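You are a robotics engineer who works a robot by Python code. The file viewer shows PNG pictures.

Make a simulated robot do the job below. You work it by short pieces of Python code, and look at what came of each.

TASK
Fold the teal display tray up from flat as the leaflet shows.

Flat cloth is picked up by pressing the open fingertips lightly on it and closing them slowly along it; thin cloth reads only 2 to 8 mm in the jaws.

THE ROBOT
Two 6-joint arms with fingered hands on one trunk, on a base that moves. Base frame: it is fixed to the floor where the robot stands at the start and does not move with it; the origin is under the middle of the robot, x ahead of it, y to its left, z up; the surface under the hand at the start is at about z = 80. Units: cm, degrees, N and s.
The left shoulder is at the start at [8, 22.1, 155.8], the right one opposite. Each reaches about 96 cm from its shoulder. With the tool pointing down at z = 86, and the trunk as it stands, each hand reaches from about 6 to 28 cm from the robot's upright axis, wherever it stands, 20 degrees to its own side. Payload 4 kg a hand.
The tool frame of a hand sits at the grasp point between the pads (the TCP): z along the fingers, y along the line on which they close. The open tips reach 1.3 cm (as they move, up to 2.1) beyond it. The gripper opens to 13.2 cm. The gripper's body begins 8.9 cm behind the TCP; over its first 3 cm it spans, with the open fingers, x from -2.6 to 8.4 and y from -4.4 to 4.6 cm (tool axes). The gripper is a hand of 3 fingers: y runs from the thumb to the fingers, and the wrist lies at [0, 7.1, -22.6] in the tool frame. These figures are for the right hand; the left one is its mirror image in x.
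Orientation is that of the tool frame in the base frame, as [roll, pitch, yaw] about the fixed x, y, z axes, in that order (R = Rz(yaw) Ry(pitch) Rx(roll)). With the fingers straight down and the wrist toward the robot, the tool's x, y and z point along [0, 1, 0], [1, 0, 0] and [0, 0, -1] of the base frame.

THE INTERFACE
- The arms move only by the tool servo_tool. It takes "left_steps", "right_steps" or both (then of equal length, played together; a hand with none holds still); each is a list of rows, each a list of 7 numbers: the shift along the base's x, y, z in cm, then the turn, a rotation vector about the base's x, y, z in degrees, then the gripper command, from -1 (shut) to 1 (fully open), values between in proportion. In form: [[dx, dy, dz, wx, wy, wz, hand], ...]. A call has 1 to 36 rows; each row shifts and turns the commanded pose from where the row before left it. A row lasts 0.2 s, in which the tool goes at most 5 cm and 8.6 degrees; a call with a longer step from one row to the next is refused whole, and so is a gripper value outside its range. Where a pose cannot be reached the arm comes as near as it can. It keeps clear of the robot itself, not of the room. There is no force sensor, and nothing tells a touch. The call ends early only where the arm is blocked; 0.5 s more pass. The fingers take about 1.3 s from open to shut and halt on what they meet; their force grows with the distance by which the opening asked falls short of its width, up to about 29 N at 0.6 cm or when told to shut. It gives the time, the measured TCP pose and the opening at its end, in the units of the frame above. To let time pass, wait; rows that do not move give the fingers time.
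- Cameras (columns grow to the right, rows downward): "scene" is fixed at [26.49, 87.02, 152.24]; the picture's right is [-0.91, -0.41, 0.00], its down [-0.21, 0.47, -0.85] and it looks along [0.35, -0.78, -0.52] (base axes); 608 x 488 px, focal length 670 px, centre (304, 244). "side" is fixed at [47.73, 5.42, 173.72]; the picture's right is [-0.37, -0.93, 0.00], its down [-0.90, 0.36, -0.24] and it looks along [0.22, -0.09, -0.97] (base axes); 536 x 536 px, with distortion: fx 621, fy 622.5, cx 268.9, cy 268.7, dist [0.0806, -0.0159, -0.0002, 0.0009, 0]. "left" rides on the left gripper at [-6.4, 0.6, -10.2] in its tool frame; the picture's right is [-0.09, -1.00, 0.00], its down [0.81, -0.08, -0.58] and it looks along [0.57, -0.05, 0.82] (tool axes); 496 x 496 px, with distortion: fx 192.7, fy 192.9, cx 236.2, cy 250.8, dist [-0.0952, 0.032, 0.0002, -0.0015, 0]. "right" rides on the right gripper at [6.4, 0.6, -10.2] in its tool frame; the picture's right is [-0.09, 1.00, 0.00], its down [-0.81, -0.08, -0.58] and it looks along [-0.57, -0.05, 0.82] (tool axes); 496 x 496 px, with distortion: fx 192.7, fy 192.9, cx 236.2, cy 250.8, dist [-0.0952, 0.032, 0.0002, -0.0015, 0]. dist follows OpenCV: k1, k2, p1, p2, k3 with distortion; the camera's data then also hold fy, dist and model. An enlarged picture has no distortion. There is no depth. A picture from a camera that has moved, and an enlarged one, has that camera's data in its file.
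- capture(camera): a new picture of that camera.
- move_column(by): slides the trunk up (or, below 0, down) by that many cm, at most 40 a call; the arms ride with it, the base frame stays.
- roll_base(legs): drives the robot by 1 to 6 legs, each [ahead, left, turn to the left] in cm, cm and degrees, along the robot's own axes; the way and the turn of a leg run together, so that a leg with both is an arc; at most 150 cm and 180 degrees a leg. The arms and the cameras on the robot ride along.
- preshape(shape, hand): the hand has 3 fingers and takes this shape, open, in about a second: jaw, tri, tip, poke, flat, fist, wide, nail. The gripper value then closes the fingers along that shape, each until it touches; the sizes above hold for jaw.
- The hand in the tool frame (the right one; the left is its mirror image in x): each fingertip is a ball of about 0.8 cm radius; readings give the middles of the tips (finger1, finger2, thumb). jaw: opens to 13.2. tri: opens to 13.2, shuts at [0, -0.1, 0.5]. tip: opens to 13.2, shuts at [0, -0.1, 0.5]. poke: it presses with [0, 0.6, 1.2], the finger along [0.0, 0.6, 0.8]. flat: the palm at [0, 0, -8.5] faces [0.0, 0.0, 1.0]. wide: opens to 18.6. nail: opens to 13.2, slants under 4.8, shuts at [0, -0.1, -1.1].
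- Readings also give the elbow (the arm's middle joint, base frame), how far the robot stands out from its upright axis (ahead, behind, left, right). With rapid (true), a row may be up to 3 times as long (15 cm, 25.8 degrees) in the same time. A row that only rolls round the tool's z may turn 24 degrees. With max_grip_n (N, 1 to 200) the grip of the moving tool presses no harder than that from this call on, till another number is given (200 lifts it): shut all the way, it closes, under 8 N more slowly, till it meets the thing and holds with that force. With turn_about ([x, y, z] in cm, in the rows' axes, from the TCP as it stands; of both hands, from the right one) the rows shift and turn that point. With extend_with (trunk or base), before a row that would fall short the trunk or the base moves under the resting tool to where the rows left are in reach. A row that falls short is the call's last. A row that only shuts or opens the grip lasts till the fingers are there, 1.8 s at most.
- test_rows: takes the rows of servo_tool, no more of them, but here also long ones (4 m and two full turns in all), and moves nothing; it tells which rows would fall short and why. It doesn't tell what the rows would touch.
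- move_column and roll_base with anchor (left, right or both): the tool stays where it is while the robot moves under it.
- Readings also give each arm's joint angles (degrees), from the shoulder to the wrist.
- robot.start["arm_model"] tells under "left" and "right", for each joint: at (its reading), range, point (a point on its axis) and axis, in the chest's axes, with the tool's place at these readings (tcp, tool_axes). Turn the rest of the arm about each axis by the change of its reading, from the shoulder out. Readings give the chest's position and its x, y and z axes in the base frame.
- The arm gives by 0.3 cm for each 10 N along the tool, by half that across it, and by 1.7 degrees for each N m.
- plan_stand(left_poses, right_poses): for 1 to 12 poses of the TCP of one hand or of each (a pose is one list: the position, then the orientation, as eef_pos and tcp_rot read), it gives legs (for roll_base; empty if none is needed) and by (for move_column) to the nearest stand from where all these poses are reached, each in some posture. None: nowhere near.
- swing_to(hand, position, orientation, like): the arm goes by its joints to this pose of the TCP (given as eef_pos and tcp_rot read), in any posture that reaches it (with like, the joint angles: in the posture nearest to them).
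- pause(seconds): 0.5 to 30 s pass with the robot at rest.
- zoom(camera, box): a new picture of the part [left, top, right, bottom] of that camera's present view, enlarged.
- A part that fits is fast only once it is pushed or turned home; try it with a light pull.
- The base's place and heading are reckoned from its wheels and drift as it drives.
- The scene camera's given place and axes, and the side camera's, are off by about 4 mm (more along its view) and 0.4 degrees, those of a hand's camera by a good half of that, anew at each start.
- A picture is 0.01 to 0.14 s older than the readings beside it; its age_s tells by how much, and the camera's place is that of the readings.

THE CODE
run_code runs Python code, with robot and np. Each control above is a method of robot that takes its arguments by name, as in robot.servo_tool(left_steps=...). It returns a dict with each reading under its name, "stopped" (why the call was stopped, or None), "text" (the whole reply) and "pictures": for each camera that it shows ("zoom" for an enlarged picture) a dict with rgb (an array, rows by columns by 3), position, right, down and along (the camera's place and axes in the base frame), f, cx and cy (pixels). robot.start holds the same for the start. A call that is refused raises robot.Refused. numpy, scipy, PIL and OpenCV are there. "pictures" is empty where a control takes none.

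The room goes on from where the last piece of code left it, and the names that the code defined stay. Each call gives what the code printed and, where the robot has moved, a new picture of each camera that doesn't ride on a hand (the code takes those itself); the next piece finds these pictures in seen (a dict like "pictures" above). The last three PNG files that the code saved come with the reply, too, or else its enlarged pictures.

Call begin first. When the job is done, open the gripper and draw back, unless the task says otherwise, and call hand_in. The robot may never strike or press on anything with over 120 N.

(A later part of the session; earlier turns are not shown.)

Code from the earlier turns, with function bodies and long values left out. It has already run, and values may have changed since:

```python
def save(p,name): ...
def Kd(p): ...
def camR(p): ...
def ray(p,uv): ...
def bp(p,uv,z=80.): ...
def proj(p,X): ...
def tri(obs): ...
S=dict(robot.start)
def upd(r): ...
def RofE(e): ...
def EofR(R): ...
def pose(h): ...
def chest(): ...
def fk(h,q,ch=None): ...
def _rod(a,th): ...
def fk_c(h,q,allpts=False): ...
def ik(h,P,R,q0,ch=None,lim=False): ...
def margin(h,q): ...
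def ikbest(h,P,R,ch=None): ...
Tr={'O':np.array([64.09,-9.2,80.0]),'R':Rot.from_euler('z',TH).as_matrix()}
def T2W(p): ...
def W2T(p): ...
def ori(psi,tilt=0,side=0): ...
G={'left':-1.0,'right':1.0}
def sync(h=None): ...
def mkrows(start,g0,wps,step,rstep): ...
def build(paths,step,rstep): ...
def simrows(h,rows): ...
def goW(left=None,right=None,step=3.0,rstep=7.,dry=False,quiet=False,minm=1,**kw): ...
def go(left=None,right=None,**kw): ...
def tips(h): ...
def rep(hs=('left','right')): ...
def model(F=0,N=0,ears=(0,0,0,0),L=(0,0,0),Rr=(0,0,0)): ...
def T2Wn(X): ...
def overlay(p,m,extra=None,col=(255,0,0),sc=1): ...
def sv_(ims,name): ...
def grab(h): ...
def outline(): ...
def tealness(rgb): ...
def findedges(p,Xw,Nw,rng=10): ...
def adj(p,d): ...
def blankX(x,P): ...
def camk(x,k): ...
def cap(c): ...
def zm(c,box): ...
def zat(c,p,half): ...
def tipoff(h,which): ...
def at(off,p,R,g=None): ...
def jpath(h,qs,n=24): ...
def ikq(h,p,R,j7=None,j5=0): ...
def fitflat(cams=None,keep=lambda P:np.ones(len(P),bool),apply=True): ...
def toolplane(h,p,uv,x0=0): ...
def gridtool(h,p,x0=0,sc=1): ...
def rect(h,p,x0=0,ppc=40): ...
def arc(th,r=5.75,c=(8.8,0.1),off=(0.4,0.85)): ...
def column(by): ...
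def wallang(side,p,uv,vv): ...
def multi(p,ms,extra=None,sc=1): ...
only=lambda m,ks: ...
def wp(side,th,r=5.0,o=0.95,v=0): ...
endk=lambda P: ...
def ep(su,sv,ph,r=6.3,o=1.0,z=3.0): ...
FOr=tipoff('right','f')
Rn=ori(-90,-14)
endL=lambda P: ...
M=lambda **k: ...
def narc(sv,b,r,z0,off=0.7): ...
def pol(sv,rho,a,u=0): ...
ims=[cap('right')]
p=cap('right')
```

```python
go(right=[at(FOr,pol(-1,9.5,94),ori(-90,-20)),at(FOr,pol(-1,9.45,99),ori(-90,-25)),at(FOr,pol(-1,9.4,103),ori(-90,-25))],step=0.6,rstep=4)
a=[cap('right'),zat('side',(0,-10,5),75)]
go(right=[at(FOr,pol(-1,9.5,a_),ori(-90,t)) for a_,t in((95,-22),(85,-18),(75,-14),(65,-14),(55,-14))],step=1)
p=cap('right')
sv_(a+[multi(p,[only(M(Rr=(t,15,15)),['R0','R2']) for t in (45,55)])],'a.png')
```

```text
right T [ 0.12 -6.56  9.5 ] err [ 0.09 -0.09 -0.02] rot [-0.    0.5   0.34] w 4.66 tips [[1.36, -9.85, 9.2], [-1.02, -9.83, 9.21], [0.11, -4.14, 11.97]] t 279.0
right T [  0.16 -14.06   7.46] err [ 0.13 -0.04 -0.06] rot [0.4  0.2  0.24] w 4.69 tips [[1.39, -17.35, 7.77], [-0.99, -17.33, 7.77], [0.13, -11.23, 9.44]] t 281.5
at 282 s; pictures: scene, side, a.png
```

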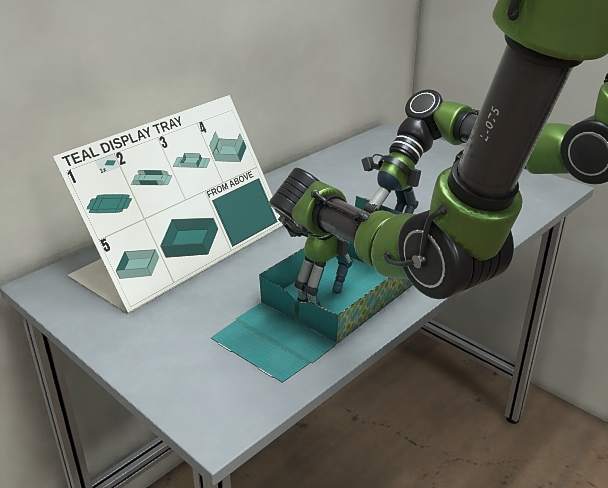

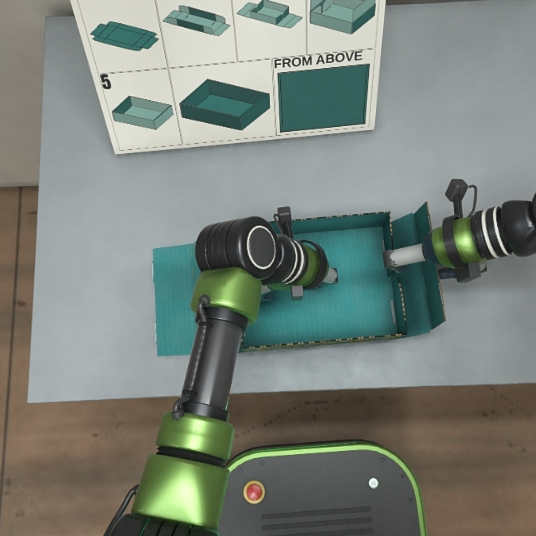

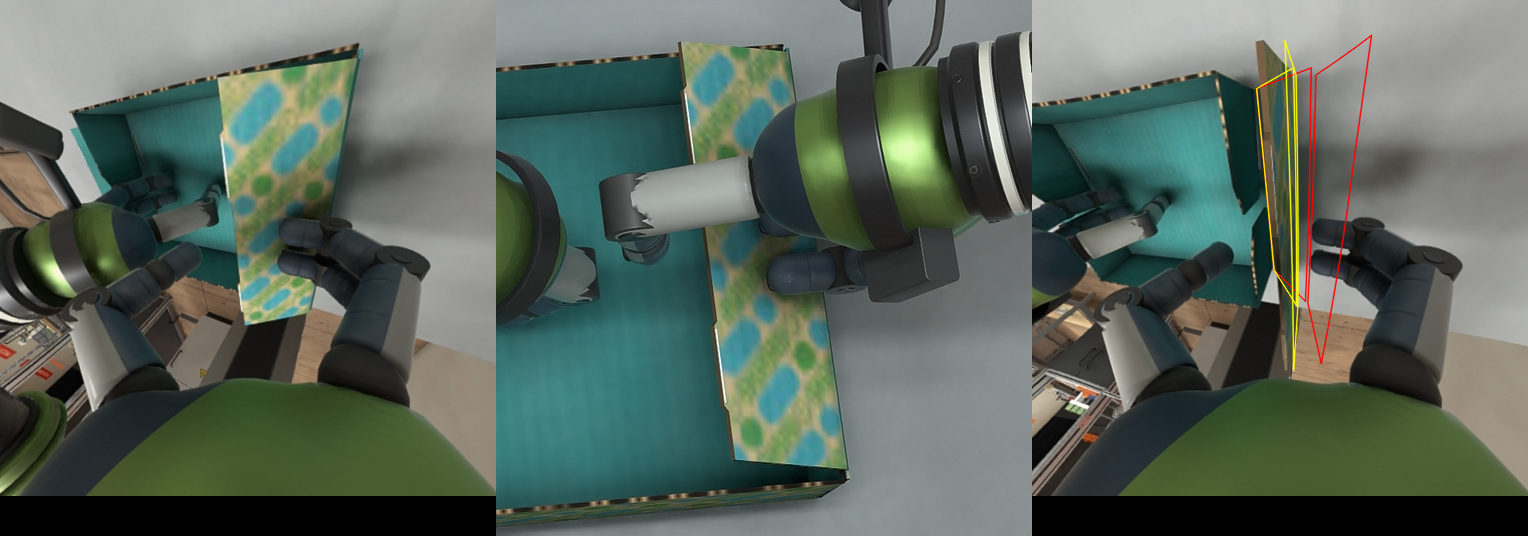

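```python
go(right=[at(FOr,[0,-17.8,14.5],ori(-90,-14)),([0,-20,15],ori(-100,-10))],left=[([0,3.8,10],None),([0,22,10],ori(90))],dry=True)
go(right=[at(FOr,[0,-17.8,14.5],ori(-90,-14))],left=[([0,3.8,10],None)])
go(left=[([0,26,9],ori(90))],right=[([0,-4,14.5],ori(-90,-5))])
upd(robot.preshape(shape='jaw',hand='right')); G['right']=1.0
upd(robot.preshape(shape='nail',hand='left')); G['left']=1.0
go(left=[(None,None,-0.3)]*9,right=[(None,None,0.3)]*9)
go(right=[([0,-3.0,10],ori(-90)),([0,-3.0,2.2],None)]); go(right=[([0,-3.0,0.8],None)],step=0.5)
c=fitflat(keep=endL)
FOl=tipoff('left','f'); print(FOl); Ln=ori(90,-14)
go(left=[at(FOl,[0,26.2,5],Ln),at(FOl,[0,26.2,1.6],Ln)],step=2)
for z in (1.2,1.0,0.8):
    go(left=[at(FOl,[0,26.2,z],Ln)],step=0.5)
sv_([overlay(zat('left',(0,25,0.5),80),M()),zat('scene',(0,25,1),30)],'a.png')
```

```text
left rows 10 margin 13.3 [  10.22    5.41    0.     91.89   40.36 -101.73   87.68]
right rows 10 margin 13.5 [   5.89    6.2     0.     94.06   55.04 -101.53   94.6 ]
left T [0.24 3.8  9.65] err [ 0.24 -0.   -0.35] rot [ 0.1  -0.2  -0.18] w 5.03 tips [[1.4, 7.12, 9.18], [-0.98, 7.19, 9.19], [0.22, 0.43, 9.27]] t 283.3
right T [  0.03 -14.53  14.22] err [ 0.   -0.01 -0.01] rot [0.3  0.4  0.34] w 4.69 tips [[1.27, -17.81, 14.53], [-1.11, -17.79, 14.54], [0.0, -11.69, 16.2]] t 283.3
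left T [ 0.27 25.96  8.84] err [ 0.27 -0.04 -0.16] rot [ 0.1  -0.2  -0.16] w 5.03 tips [[1.43, 29.28, 8.37], [-0.95, 29.35, 8.38], [0.26, 22.59, 8.46]] t 285.6
right T [-0.15 -3.86 14.56] err [-0.15  0.14  0.06] rot [0.1  0.3  0.04] w 4.69 tips [[1.07, -7.06, 15.4], [-1.31, -7.03, 15.39], [-0.17, -0.74, 16.06]] t 285.6
left T [ 0.25 25.93  8.85] err [ 0.25 -0.07 -0.15] rot [ 0.1  -0.2  -0.16] w 4.61 tips [[1.5, 29.0, 10.01], [-0.96, 28.97, 9.94], [0.22, 22.78, 10.01]] t 291.5
right T [-0.01 -3.96 14.47] err [-0.01  0.04 -0.03] rot [0.1  0.3  0.04] w 8.66 tips [[1.15, -8.96, 13.41], [-1.15, -8.98, 13.49], [-0.02, 1.16, 14.41]] t 291.5
right T [ 0.03 -3.11  2.13] err [ 0.03 -0.11 -0.07] rot [-0.2   0.3   0.04] w 8.66 tips [[1.19, -8.19, 1.54], [-1.11, -8.2, 1.62], [0.02, 1.98, 1.6]] t 292.9
right T [ 0.08 -2.89  1.47] err [0.08 0.11 0.67] rot [-0.2   0.1  -0.06] w 8.35 tips [[1.32, -8.09, 0.96], [-1.07, -7.98, 0.96], [0.12, 2.24, 1.03]] t 294.0
fit n [27, 23] rms 0.15 shift [ 0.03 -0.01  0.  ] rot -0.07
[-0.01  3.06 -1.12]
left T [ 0.24 22.98  1.14] err [ 0.25  0.02 -0.12] rot [ 0.1  -0.3   0.11] w 4.61 tips [[1.47, 26.25, 1.52], [-0.99, 26.19, 1.46], [0.22, 20.2, 3.03]] t 296.4
left T [ 0.33 22.84  0.71] err [ 0.34 -0.12 -0.15] rot [ 0.1  -0.3   0.11] w 4.61 tips [[1.56, 26.11, 1.09], [-0.9, 26.05, 1.03], [0.3, 20.06, 2.6]] t 297.4
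left T [ 0.06 22.92  0.53] err [ 0.07 -0.04 -0.13] rot [ 0.   -0.3   0.11] w 4.61 tips [[1.29, 26.19, 0.9], [-1.17, 26.13, 0.84], [0.04, 20.14, 2.42]] t 297.9
left T [ 0.2  23.03  0.47] err [0.21 0.07 0.01] rot [ 0.1  -0.3   0.11] w 4.61 tips [[1.44, 26.3, 0.85], [-1.02, 26.24, 0.79], [0.18, 20.26, 2.36]] t 298.4
at 298 s; pictures: scene, side, a.png
```

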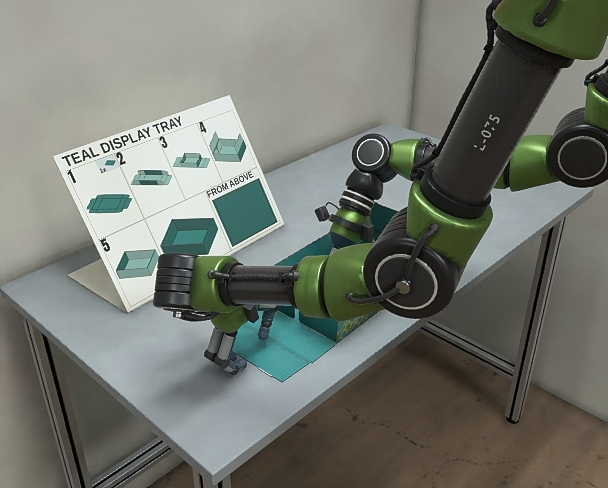

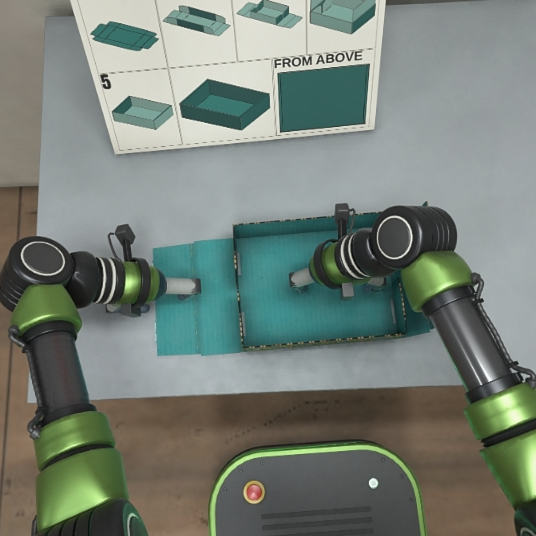

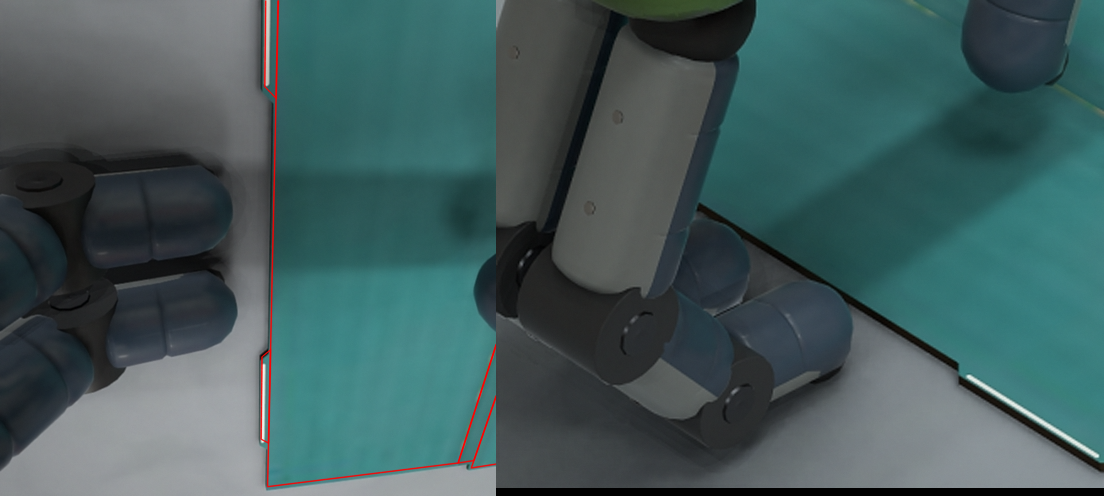

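```python
go(left=[at(FOl,[0,26.0,0.7],Ln),at(FOl,[0,24.7,0.7],Ln)],step=0.3)
ims=[zat('scene',(0,24,1),35)]
for b in (4,9,15):
    go(left=[at(FOl,narc(1,b,5.75,0.8),Ln)],step=0.3)
    ims.append(zat('scene',(0,24,1),35))
sv_(ims[1:],'a.png')
fitflat(keep=lambda P:P[:,0]>99) if 0 else None
sv_([overlay(cap('left'),M(L=(0,7,7),Rr=(56,18,18)),sc=1.5),overlay(zat('side',(0,12,2),100),M(L=(0,7,7),Rr=(56,18,18)))],'b.png')
```

```text
left T [ 0.16 21.65  0.53] err [0.17 0.19 0.17] rot [ 0.5  -0.3   0.11] w 4.72 tips [[1.36, 25.12, 0.79], [-1.06, 25.12, 0.79], [0.14, 18.86, 2.4]] t 300.2
left T [ 0.26 21.57  0.61] err [ 0.27  0.07 -0.25] rot [ 0.1  -0.2   0.11] w 4.8 tips [[1.51, 25.01, 0.85], [-0.96, 25.04, 0.78], [0.24, 18.79, 2.5]] t 301.2
left T [ 0.3  21.67  1.16] err [ 0.31  0.23 -0.2 ] rot [ 0.2  -0.2   0.11] w 4.64 tips [[1.48, 24.96, 1.54], [-0.97, 24.94, 1.5], [0.28, 18.89, 3.04]] t 302.2
left T [ 0.29 21.46  1.93] err [ 0.3   0.15 -0.02] rot [ 0.2  -0.2   0.11] w 4.58 tips [[1.47, 24.75, 2.31], [-0.98, 24.73, 2.27], [0.27, 18.68, 3.81]] t 303.4
at 303 s; pictures: scene, side, a.png, b.png
```

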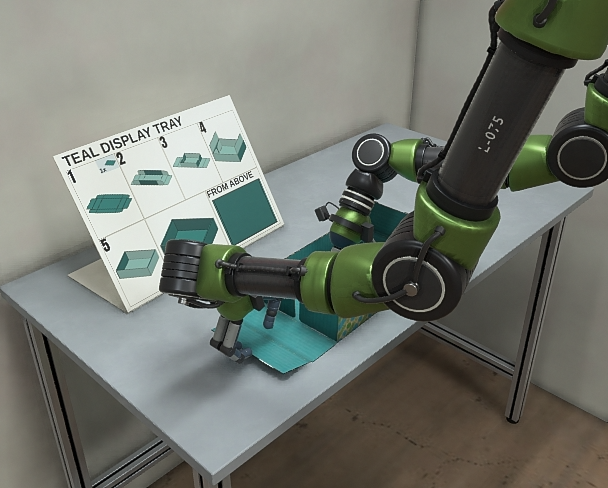

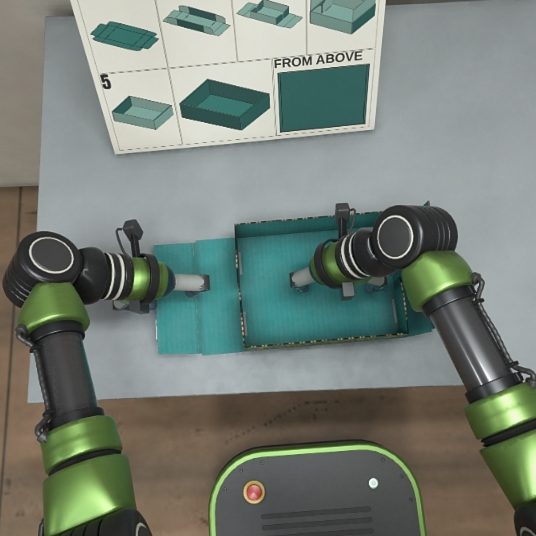

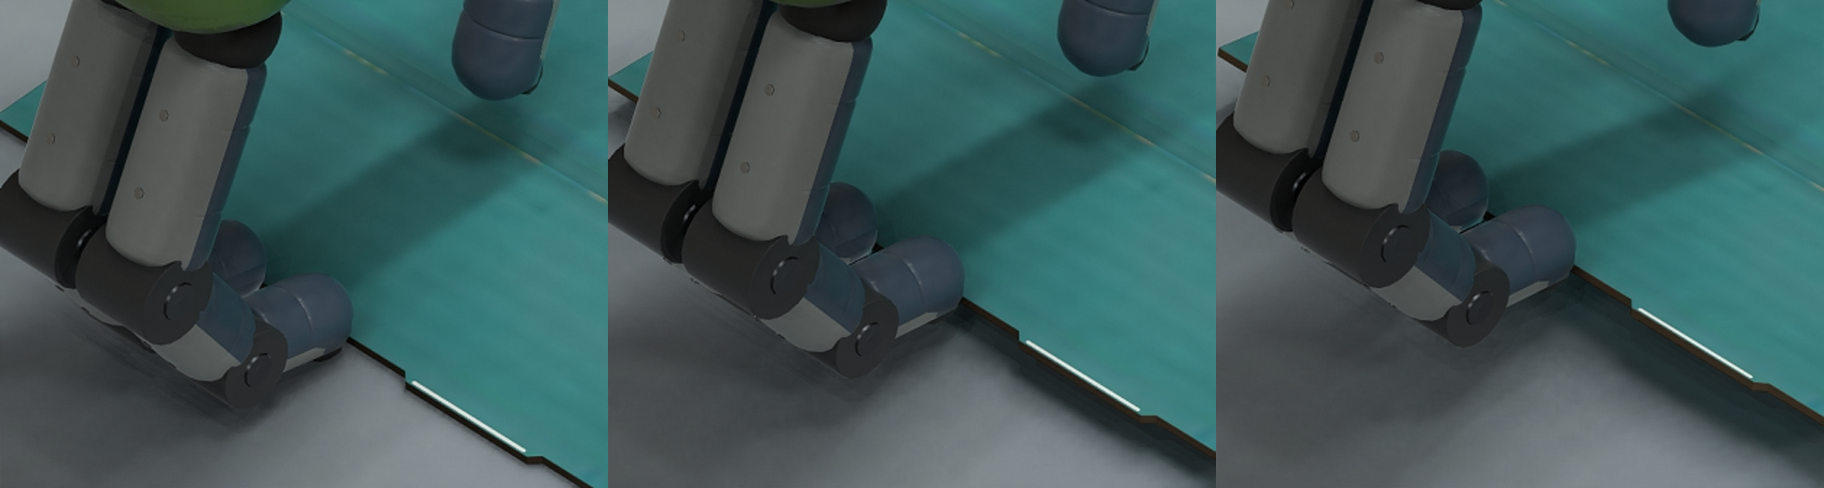

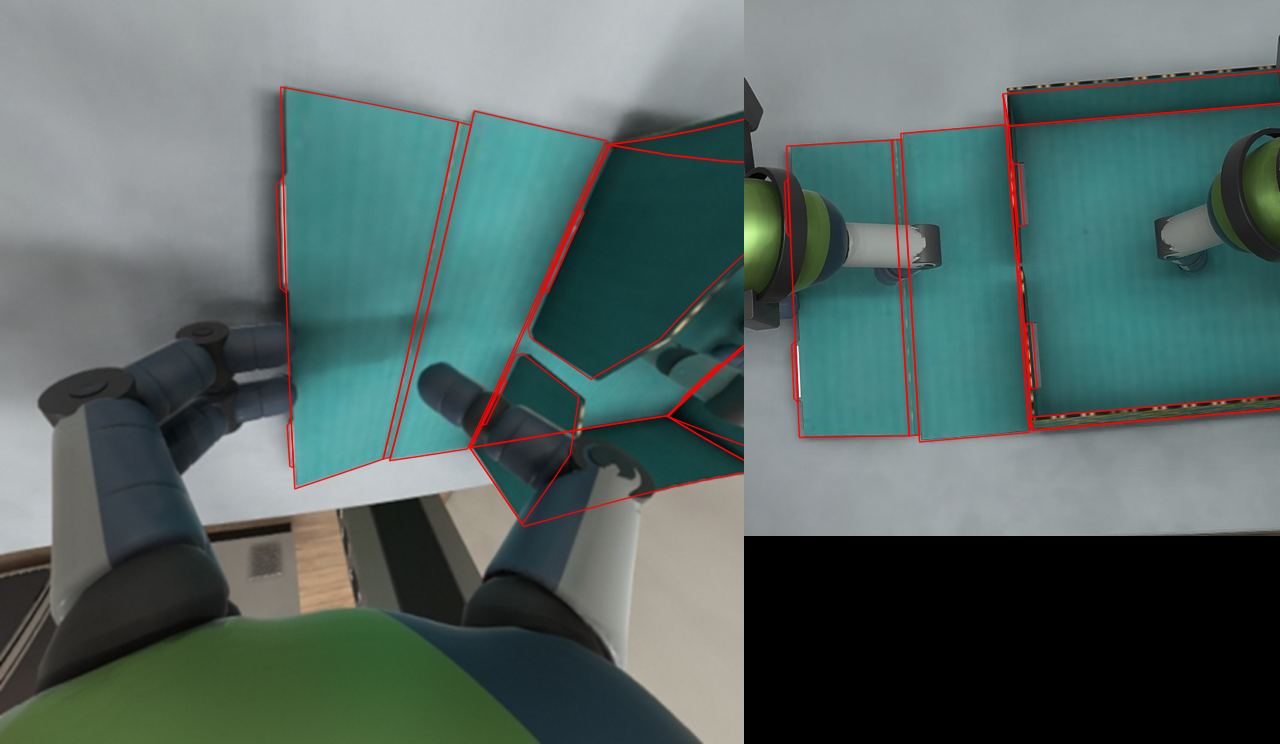

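```python
Tr['O']=T2W([0,-0.13,0])
ims=[]
for bs in ((18,22,26),(31,36,41),(46,51,56),(61,66)):
    go(left=[at(FOl,narc(1,b,5.9,0.8),Ln) for b in bs],step=0.4)
    ims.append(zat('left',(0,21,2),170))
sv_(ims,'a.png')
go(left=[at(FOl,[0,23.2,5.7],Ln),at(FOl,[0,27,4.5],Ln)],step=0.7)
p=cap('left')
sv_([multi(p,[only(M(L=(0,t/2,t/2)),['L2']) for t in (15,25,35)]),overlay(zat('side',(0,12,2),100),M(L=(0,12,12)))],'b.png')
```

```text
left T [ 0.3 21.2  3.1] err [0.31 0.14 0.06] rot [ 0.3  -0.3   0.21] w 4.63 tips [[1.48, 24.49, 3.49], [-0.97, 24.46, 3.45], [0.28, 18.41, 4.98]] t 305.0
left T [ 0.36 20.44  4.47] err [0.37 0.23 0.14] rot [ 0.3  -0.2   0.11] w 4.65 tips [[1.55, 23.73, 4.85], [-0.9, 23.71, 4.82], [0.34, 17.66, 6.35]] t 306.6
left T [ 0.31 19.38  5.53] err [0.32 0.32 0.18] rot [ 0.4  -0.2   0.11] w 4.49 tips [[1.5, 22.56, 5.9], [-0.88, 22.6, 5.9], [0.28, 16.6, 7.4]] t 308.2
left T [ 0.35 18.4   6.2 ] err [0.36 0.24 0.35] rot [ 0.4  -0.2   0.11] w 4.62 tips [[1.5, 21.63, 6.48], [-0.93, 21.67, 6.61], [0.33, 15.62, 8.07]] t 309.4
left T [ 0.24 23.82  4.05] err [ 0.25  0.06 -0.11] rot [ 0.   -0.2   0.11] w 4.62 tips [[1.39, 27.05, 4.31], [-1.04, 27.09, 4.43], [0.22, 21.05, 5.94]] t 311.7
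at 312 s; pictures: scene, side, a.png, b.png
```

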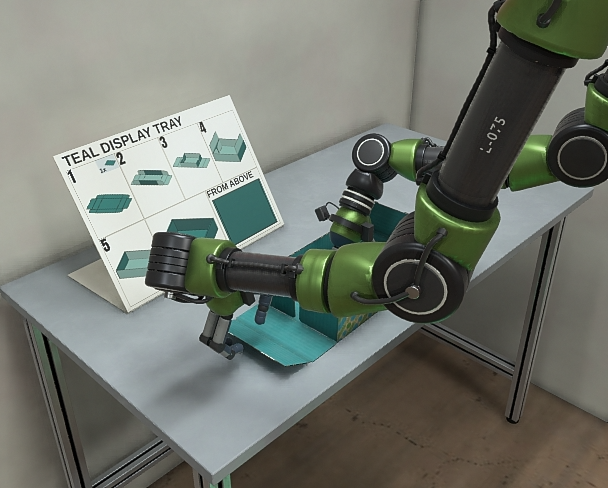

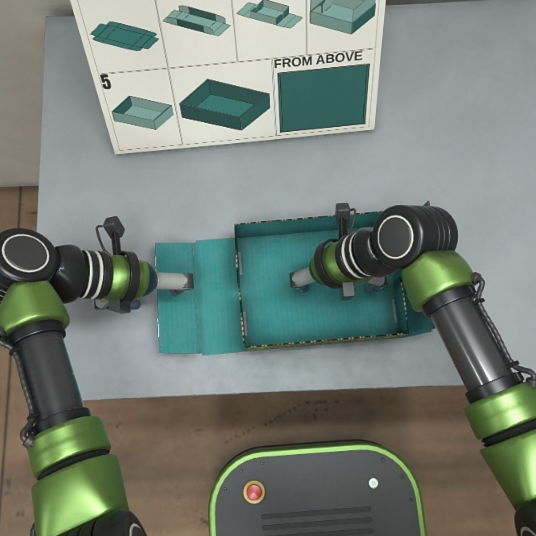

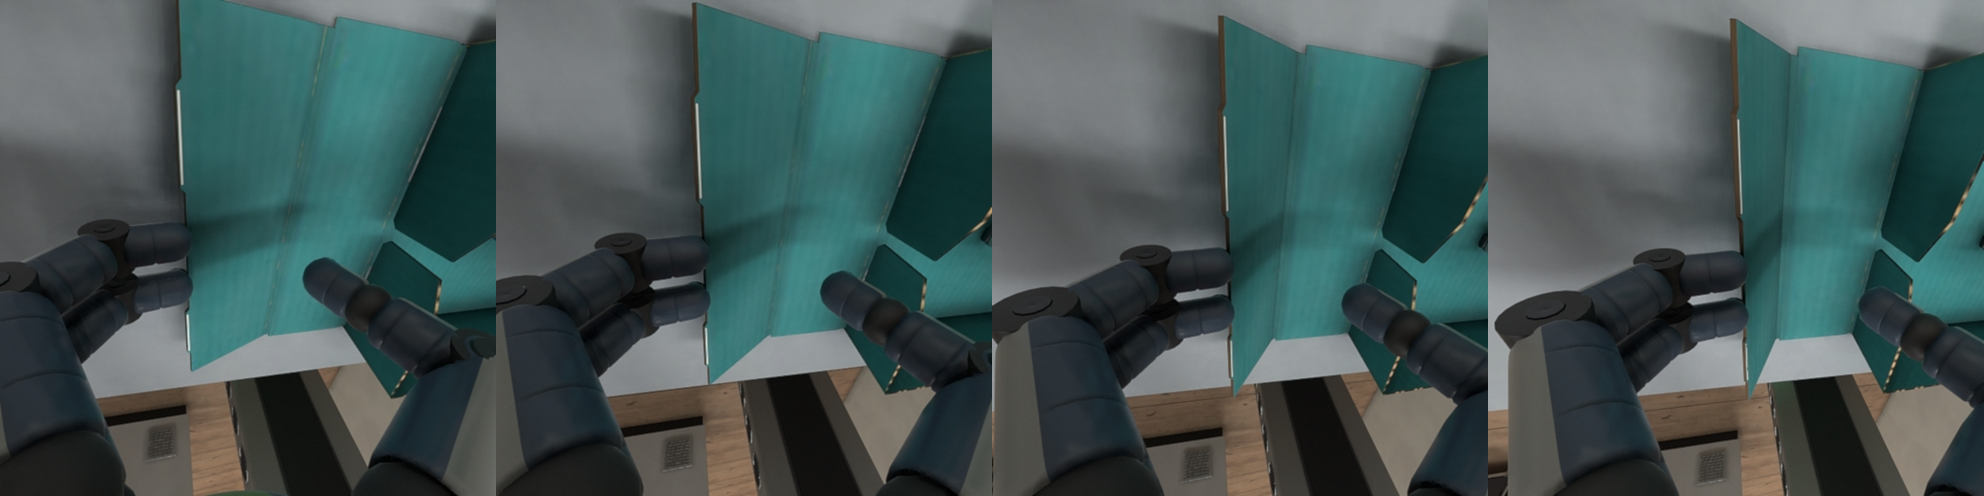

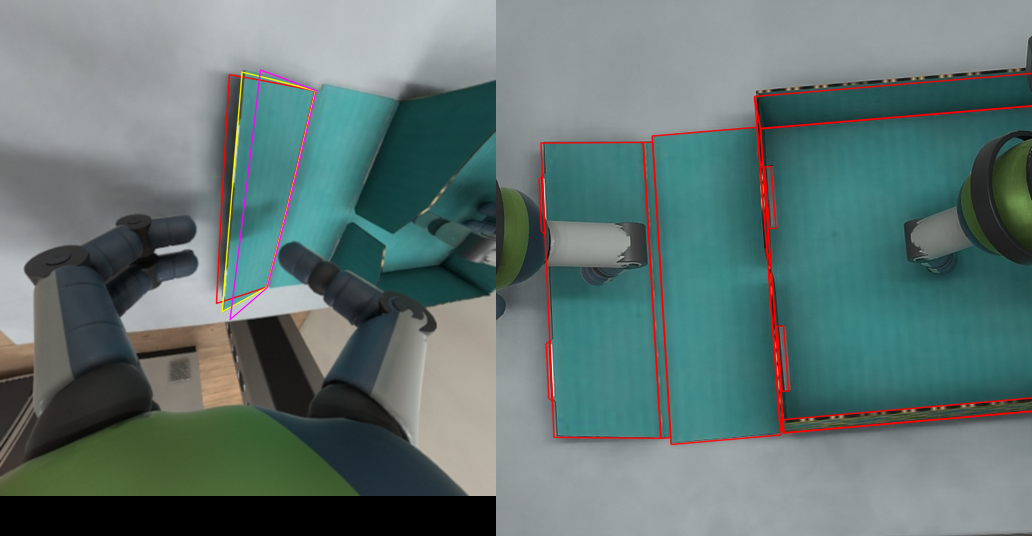

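```python
go(right=[([0,-3.0,3],ori(-90))]); go(right=[(None,None,-0.25)]*8); go(right=[([0,-4.0,2.2],None)]); go(right=[([0,-4.0,1.0],None)],step=0.5)
go(left=[at(FOl,[0,26.5,1.15],Ln),at(FOl,[0,22.6,1.1],Ln)],step=0.8)
ims=[]
for seg in ([(10.6,11),(10.4,17),(10.2,24),(10.0,32)],[(9.9,40),(9.8,48),(9.7,56),(9.6,64)],[(9.55,72),(9.5,80),(9.5,88)]):
    go(left=[at(FOl,pol(1,*s),Ln) for s in seg],step=0.8); ims.append(cap('left'))
sv_(ims,'a.png')
go(left=[at(FOl,pol(1,9.5,94),ori(90,-20)),at(FOl,pol(1,9.45,99),ori(90,-25)),at(FOl,pol(1,9.4,103),ori(90,-25))],step=0.6,rstep=4)
sv_([cap('left'),zat('side',(0,10,5),75),zat('scene',(0,12,4),70)],'b.png')
```

```text
right T [ 0.16 -3.01  2.94] err [ 0.16 -0.01 -0.06] rot [-0.3   0.3   0.21] w 8.61 tips [[1.4, -8.07, 2.5], [-1.05, -8.06, 2.53], [0.14, 2.16, 2.48]] t 313.1
right T [-0.03 -3.04  2.86] err [-0.03 -0.04 -0.14] rot [-0.3   0.4   0.21] w 4.9 tips [[1.23, -6.28, 2.4], [-1.26, -6.34, 2.34], [-0.02, 0.29, 2.42]] t 316.3
right T [-0.09 -3.97  2.2 ] err [-0.09  0.03 -0.  ] rot [-0.2   0.4   0.21] w 4.9 tips [[1.17, -7.2, 1.74], [-1.32, -7.26, 1.68], [-0.07, -0.64, 1.76]] t 317.0
right T [-0.03 -4.01  1.73] err [-0.03 -0.01  0.73] rot [-0.3   0.2   0.01] w 4.99 tips [[1.19, -7.36, 1.17], [-1.27, -7.31, 1.21], [-0.0, -0.69, 1.29]] t 318.2
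left T [ 0.22 19.22  0.55] err [ 0.23 -0.14 -0.21] rot [ 0.1  -0.2   0.11] w 4.62 tips [[1.37, 22.45, 0.81], [-1.06, 22.49, 0.94], [0.2, 16.44, 2.44]] t 320.6
left T [ 0.31 17.13  4.72] err [ 0.32  0.04 -0.24] rot [ 0.   -0.2   0.11] w 4.64 tips [[1.47, 20.36, 4.98], [-0.96, 20.4, 5.1], [0.29, 14.36, 6.61]] t 322.9
left T [ 0.18 12.71  8.22] err [ 0.19 -0.1  -0.07] rot [ 0.   -0.2   0.11] w 4.6 tips [[1.33, 15.94, 8.48], [-1.03, 15.95, 8.49], [0.16, 9.94, 10.11]] t 325.3
left T [0.34 8.99 8.96] err [ 0.35  0.05 -0.19] rot [ 0.   -0.2   0.11] w 4.64 tips [[1.5, 12.22, 9.22], [-0.86, 12.23, 9.29], [0.32, 6.22, 10.85]] t 326.9
left T [0.31 6.52 9.32] err [ 0.32  0.03 -0.12] rot [ 0.2  -0.1   0.01] w 4.67 tips [[1.47, 9.74, 8.97], [-0.89, 9.76, 9.04], [0.29, 4.15, 11.7]] t 328.4
at 329 s; pictures: scene, side, a.png, b.png
```

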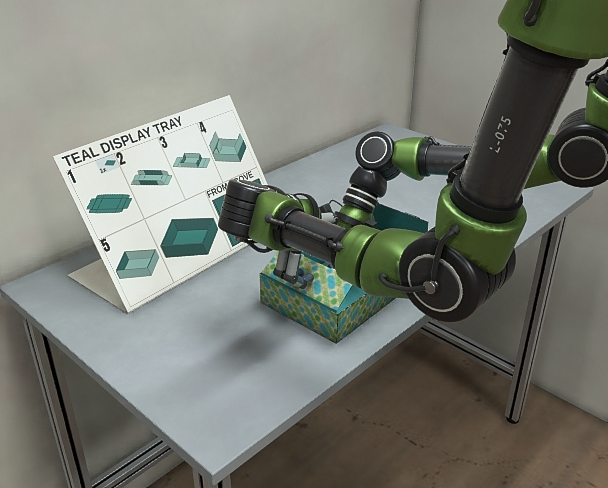

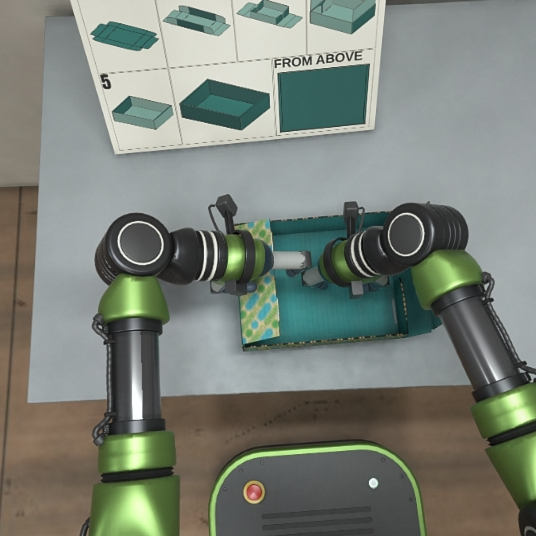

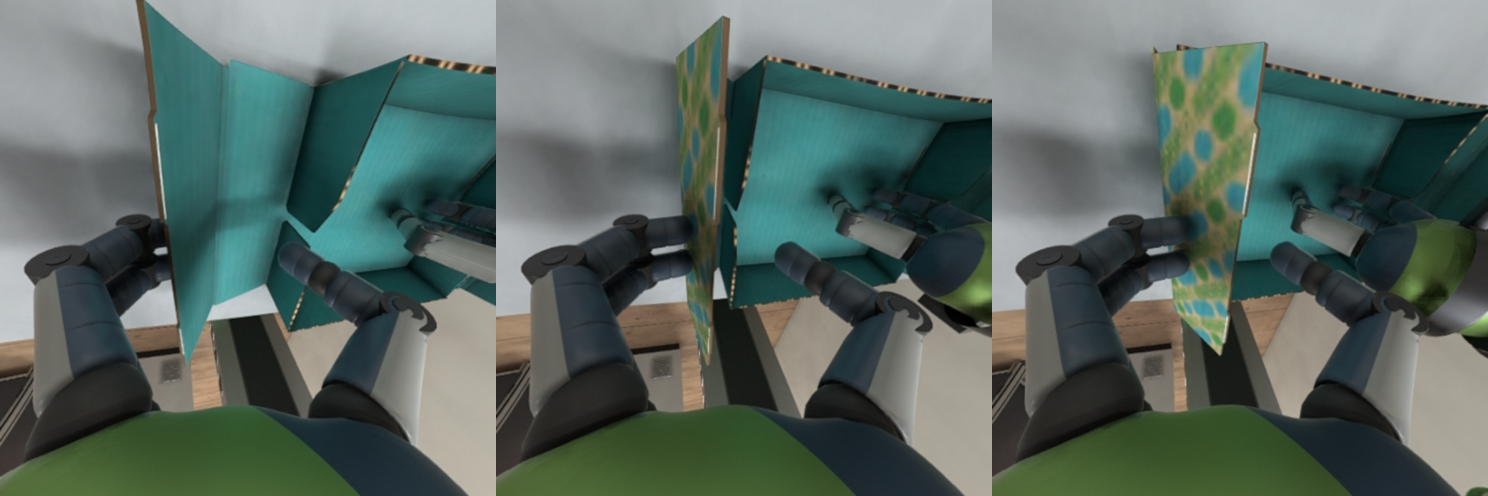

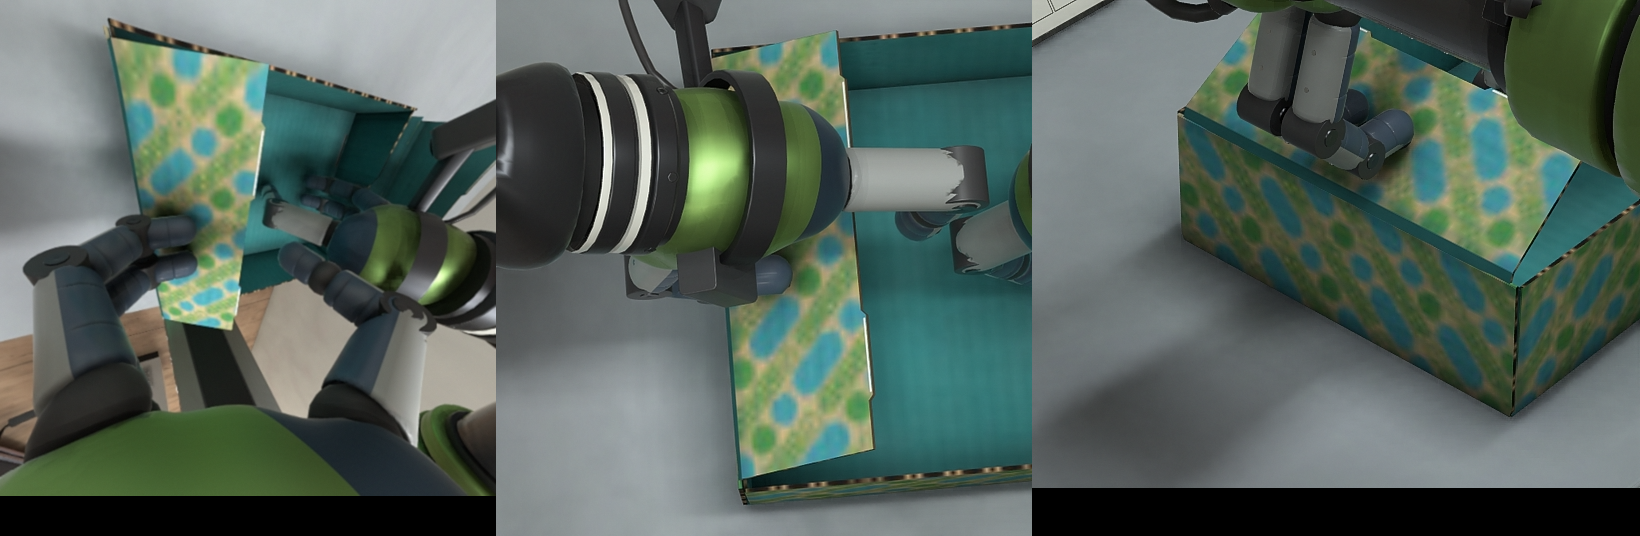

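```python
go(left=[at(FOl,pol(1,9.5,a_),ori(90,t)) for a_,t in((95,-22),(85,-18),(75,-14),(65,-14),(55,-14))],step=1)
go(left=[at(FOl,[0,17.8,14.5],Ln),at(FOl,[0,31,14.5],ori(90,-25))])
upd(robot.preshape(shape='jaw',hand='left')); G['left']=1.0
def gw(w): return w/6.6-1
def thoff(w): return np.array([0,-(w/2+0.87),0.4])
def thumbpose(sv,vz,tilt,w,u=-0.2): return at(thoff(w),[u,sv*vz[0],vz[1]],ori(90*sv,tilt),gw(w))
go(left=[(None,None,gw(4.7))]*9); print(S['left_fingertips'])
def innerpt(al,r=3.6,o=0.95):
    a=np.radians(al); g=np.radians(90+(al-90)/2)
    return np.array([11.85+0.55*np.cos(g)+r*np.cos(a)+o*np.sin(a),6.25+0.55*np.sin(g)+r*np.sin(a)-o*np.cos(a)])
def polvz(rho,a): return np.array([11.85+rho*np.cos(np.radians(a)),rho*np.sin(np.radians(a))])
for al in range(140,271,10): print(al,innerpt(al))
go(left=[thumbpose(1,(19,14),-30,4.7),thumbpose(1,(18.5,9),-30,4.7)]+[thumbpose(1,polvz(9.9,a),-30,4.7) for a in (60,70,80,90,100)]+[thumbpose(1,innerpt(a),-30,4.7) for a in (150,170,185)]+[thumbpose(1,innerpt(270),5,1)],dry=True)
sv_([overlay(cap('left'),M(L=(56,18,18),Rr=(56,18,18)),sc=1.5),overlay(zat('scene',(0,12,4),70),M(L=(56,18,18),Rr=(56,18,18))),overlay(zat('side',(0,8,5),90),M(L=(56,18,18),Rr=(56,18,18)))],'a.png')
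```

```text
left T [ 0.19 14.06  7.3 ] err [ 0.2   0.01 -0.14] rot [-0.2  -0.1  -0.09] w 4.59 tips [[1.45, 17.29, 7.57], [-1.01, 17.34, 7.53], [0.16, 11.3, 9.2]] t 331.0
left rows 8 margin -1.7 [  28.     12.51    0.     82.4    64.39 -116.73   82.72]
Traceback (most recent call last):
  File "code59", line 3, in <module>
    go(left=[at(FOl,[0,17.8,14.5],Ln),at(FOl,[0,31,14.5],ori(90,-25))])
    ~~^^^^^^^^^^^^^^^^^^^^^^^^^^^^^^^^^^^^^^^^^^^^^^^^^^^^^^^^^^^^^^^^^
  File "code8", line 58, in go
    return goW(cv(left),cv(right),**kw)
  File "code8", line 43, in goW
    if mm<minm and not dry: raise Exception('reach')
                            ^^^^^^^^^^^^^^^^^^^^^^^^
Exception: reach
at 331 s; pictures: scene, side
```

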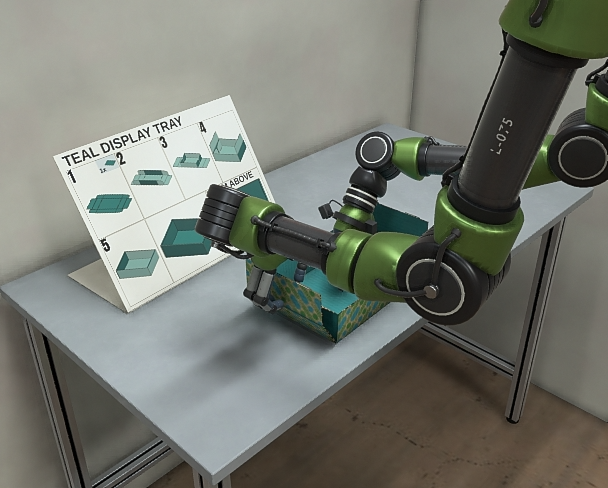

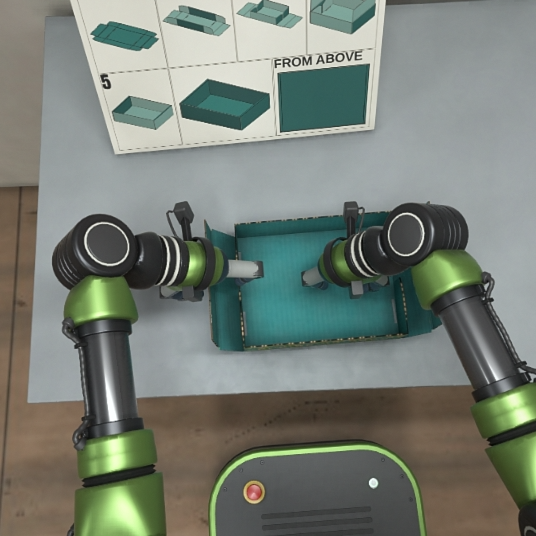

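```python
go(left=[at(FOl,[0,17.8,14.0],Ln),at(FOl,[0,25,14.0],Ln)])
upd(robot.preshape(shape='jaw',hand='left')); G['left']=1.0
def gw(w): return w/6.6-1
def thoff(w): return np.array([0,-(w/2+0.87),0.4])
def thumbpose(sv,vz,tilt,w,u=-0.2): return at(thoff(w),[u,sv*vz[0],vz[1]],ori(90*sv,tilt),gw(w))
go(left=[(None,None,gw(4.7))]*9); print(S['left_fingertips'])
def innerpt(al,r=3.6,o=0.95):
    a=np.radians(al); g=np.radians(90+(al-90)/2)
    return np.array([11.85+0.55*np.cos(g)+r*np.cos(a)+o*np.sin(a),6.25+0.55*np.sin(g)+r*np.sin(a)-o*np.cos(a)])
def polvz(rho,a): return np.array([11.85+rho*np.cos(np.radians(a)),rho*np.sin(np.radians(a))])
for al in range(140,271,10): print(al,innerpt(al))
go(left=[thumbpose(1,(19,14),-20,4.7),thumbpose(1,(18.5,9),-30,4.7)]+[thumbpose(1,polvz(9.9,a),-30,4.7) for a in (60,70,80,90,100)]+[thumbpose(1,innerpt(a),-30,4.7) for a in (150,170,185)]+[thumbpose(1,innerpt(270),5,1)],dry=True)
sv_([overlay(cap('left'),M(L=(56,18,18),Rr=(56,18,18)),sc=1.5),overlay(zat('scene',(0,12,4),70),M(L=(56,18,18),Rr=(56,18,18))),overlay(zat('side',(0,8,5),90),M(L=(56,18,18),Rr=(56,18,18)))],'a.png')
```

```text
left T [ 0.21 21.76 13.61] err [ 0.22  0.   -0.05] rot [-0.2  -0.1  -0.09] w 4.59 tips [[1.47, 24.99, 13.88], [-0.99, 25.04, 13.84], [0.18, 19.0, 15.51]] t 332.8
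left T [ 0.22 21.75 13.62] err [ 0.23 -0.01 -0.04] rot [-0.1  -0.1  -0.09] w 4.65 tips [[1.43, 24.59, 12.44], [-0.98, 24.64, 12.39], [0.19, 18.54, 13.99]] t 337.0
[[-1.2, 3.05, 0.45], [1.21, 3.1, 0.48], [0.03, -3.2, 0.42]]
140 [9.47 9.79]
150 [8.93 9.35]
160 [8.48 8.82]
170 [8.12 8.23]
180 [7.86 7.59]
190 [7.72 6.91]
200 [7.69 6.23]
210 [7.78 5.55]
220 [7.98 4.9 ]
230 [8.29 4.29]
240 [8.7  3.75]
250 [9.18 3.29]
260 [9.74 2.92]
270 [10.35  2.65]
left rows 16 margin 5.6 [  19.62    7.77    0.     88.26   60.24 -109.36   85.89]
at 337 s; pictures: scene, side, a.png
```

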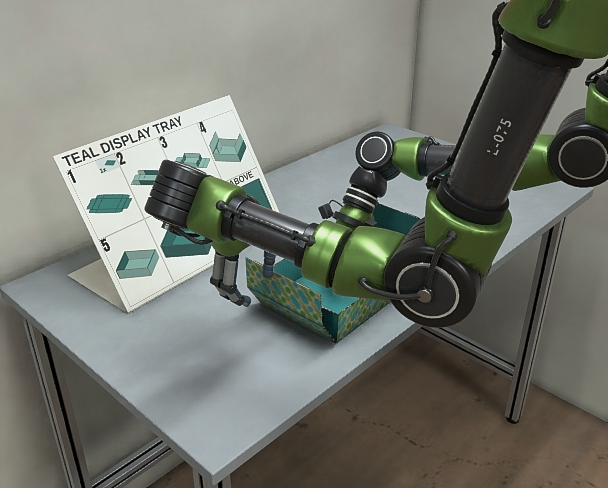

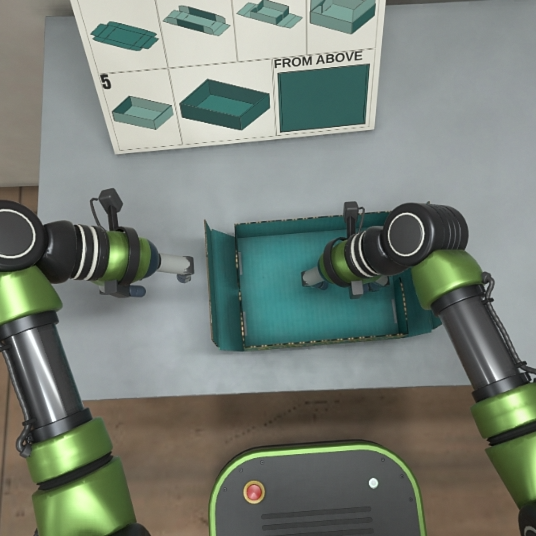

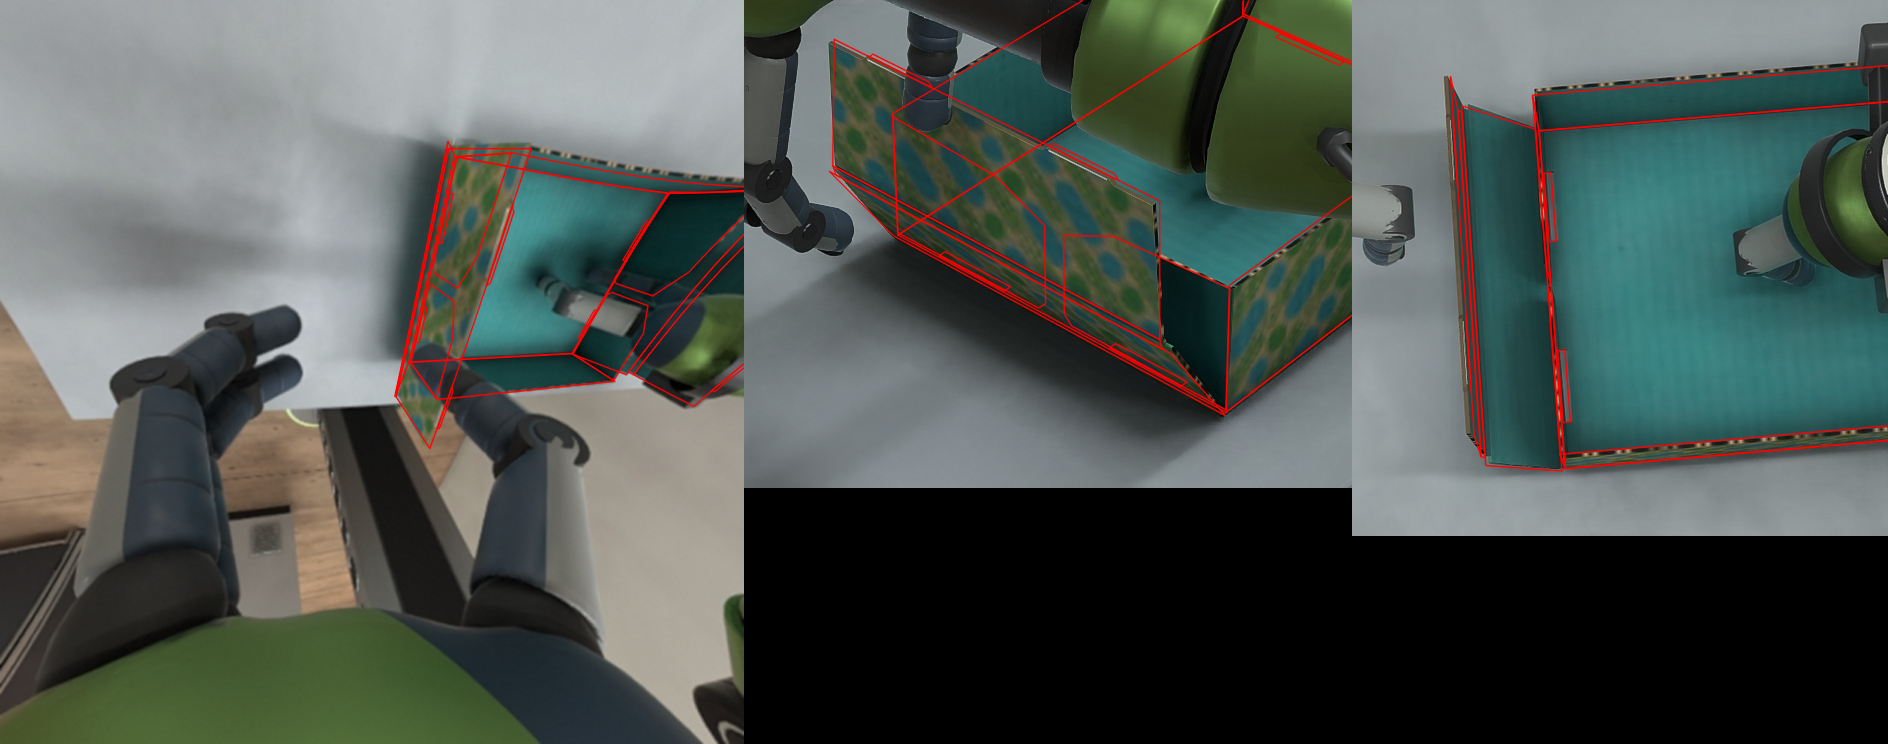

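```python
go(left=[thumbpose(1,(19,13),-20,4.7),thumbpose(1,(18.5,9),-30,4.7)],step=1.5)
go(left=[thumbpose(1,polvz(9.9,a),-30,4.7) for a in (60,68,76,84,92,100)]+[thumbpose(1,innerpt(a),-30,4.7) for a in (143,152)],step=0.8)
a=[zat('scene',(0,12,4),70)]
go(left=[thumbpose(1,innerpt(a_),-30,4.7) for a_ in (160,168,176,185)],step=0.5)
sv_(a+[zat('scene',(0,12,4),70),cap('left')],'a.png')
sv_([overlay(zat('side',(0,8,5),75),M(L=(90,47,48))),overlay(cap('right'),M(L=(90,47,48)),sc=1.5)],'b.png')
```

```text
left T [ 0.09 21.52  7.71] err [ 0.29  0.03 -0.03] rot [ 0.3  -0.3   0.11] w 4.65 tips [[1.3, 23.95, 5.81], [-1.11, 23.97, 5.75], [0.06, 18.53, 8.93]] t 338.7
left T [-0.09 11.64  7.85] err [ 0.11 -0.18 -0.14] rot [ 0.1  -0.2  -0.09] w 4.65 tips [[1.12, 14.06, 5.94], [-1.28, 14.09, 5.88], [-0.07, 8.65, 8.99]] t 342.3
left T [ 0.03 10.85  6.04] err [0.23 0.09 0.05] rot [ 0.1  -0.2   0.01] w 4.61 tips [[1.23, 13.27, 4.13], [-1.18, 13.3, 4.07], [0.04, 7.93, 7.27]] t 344.2
at 344 s; pictures: scene, side, a.png, b.png
```

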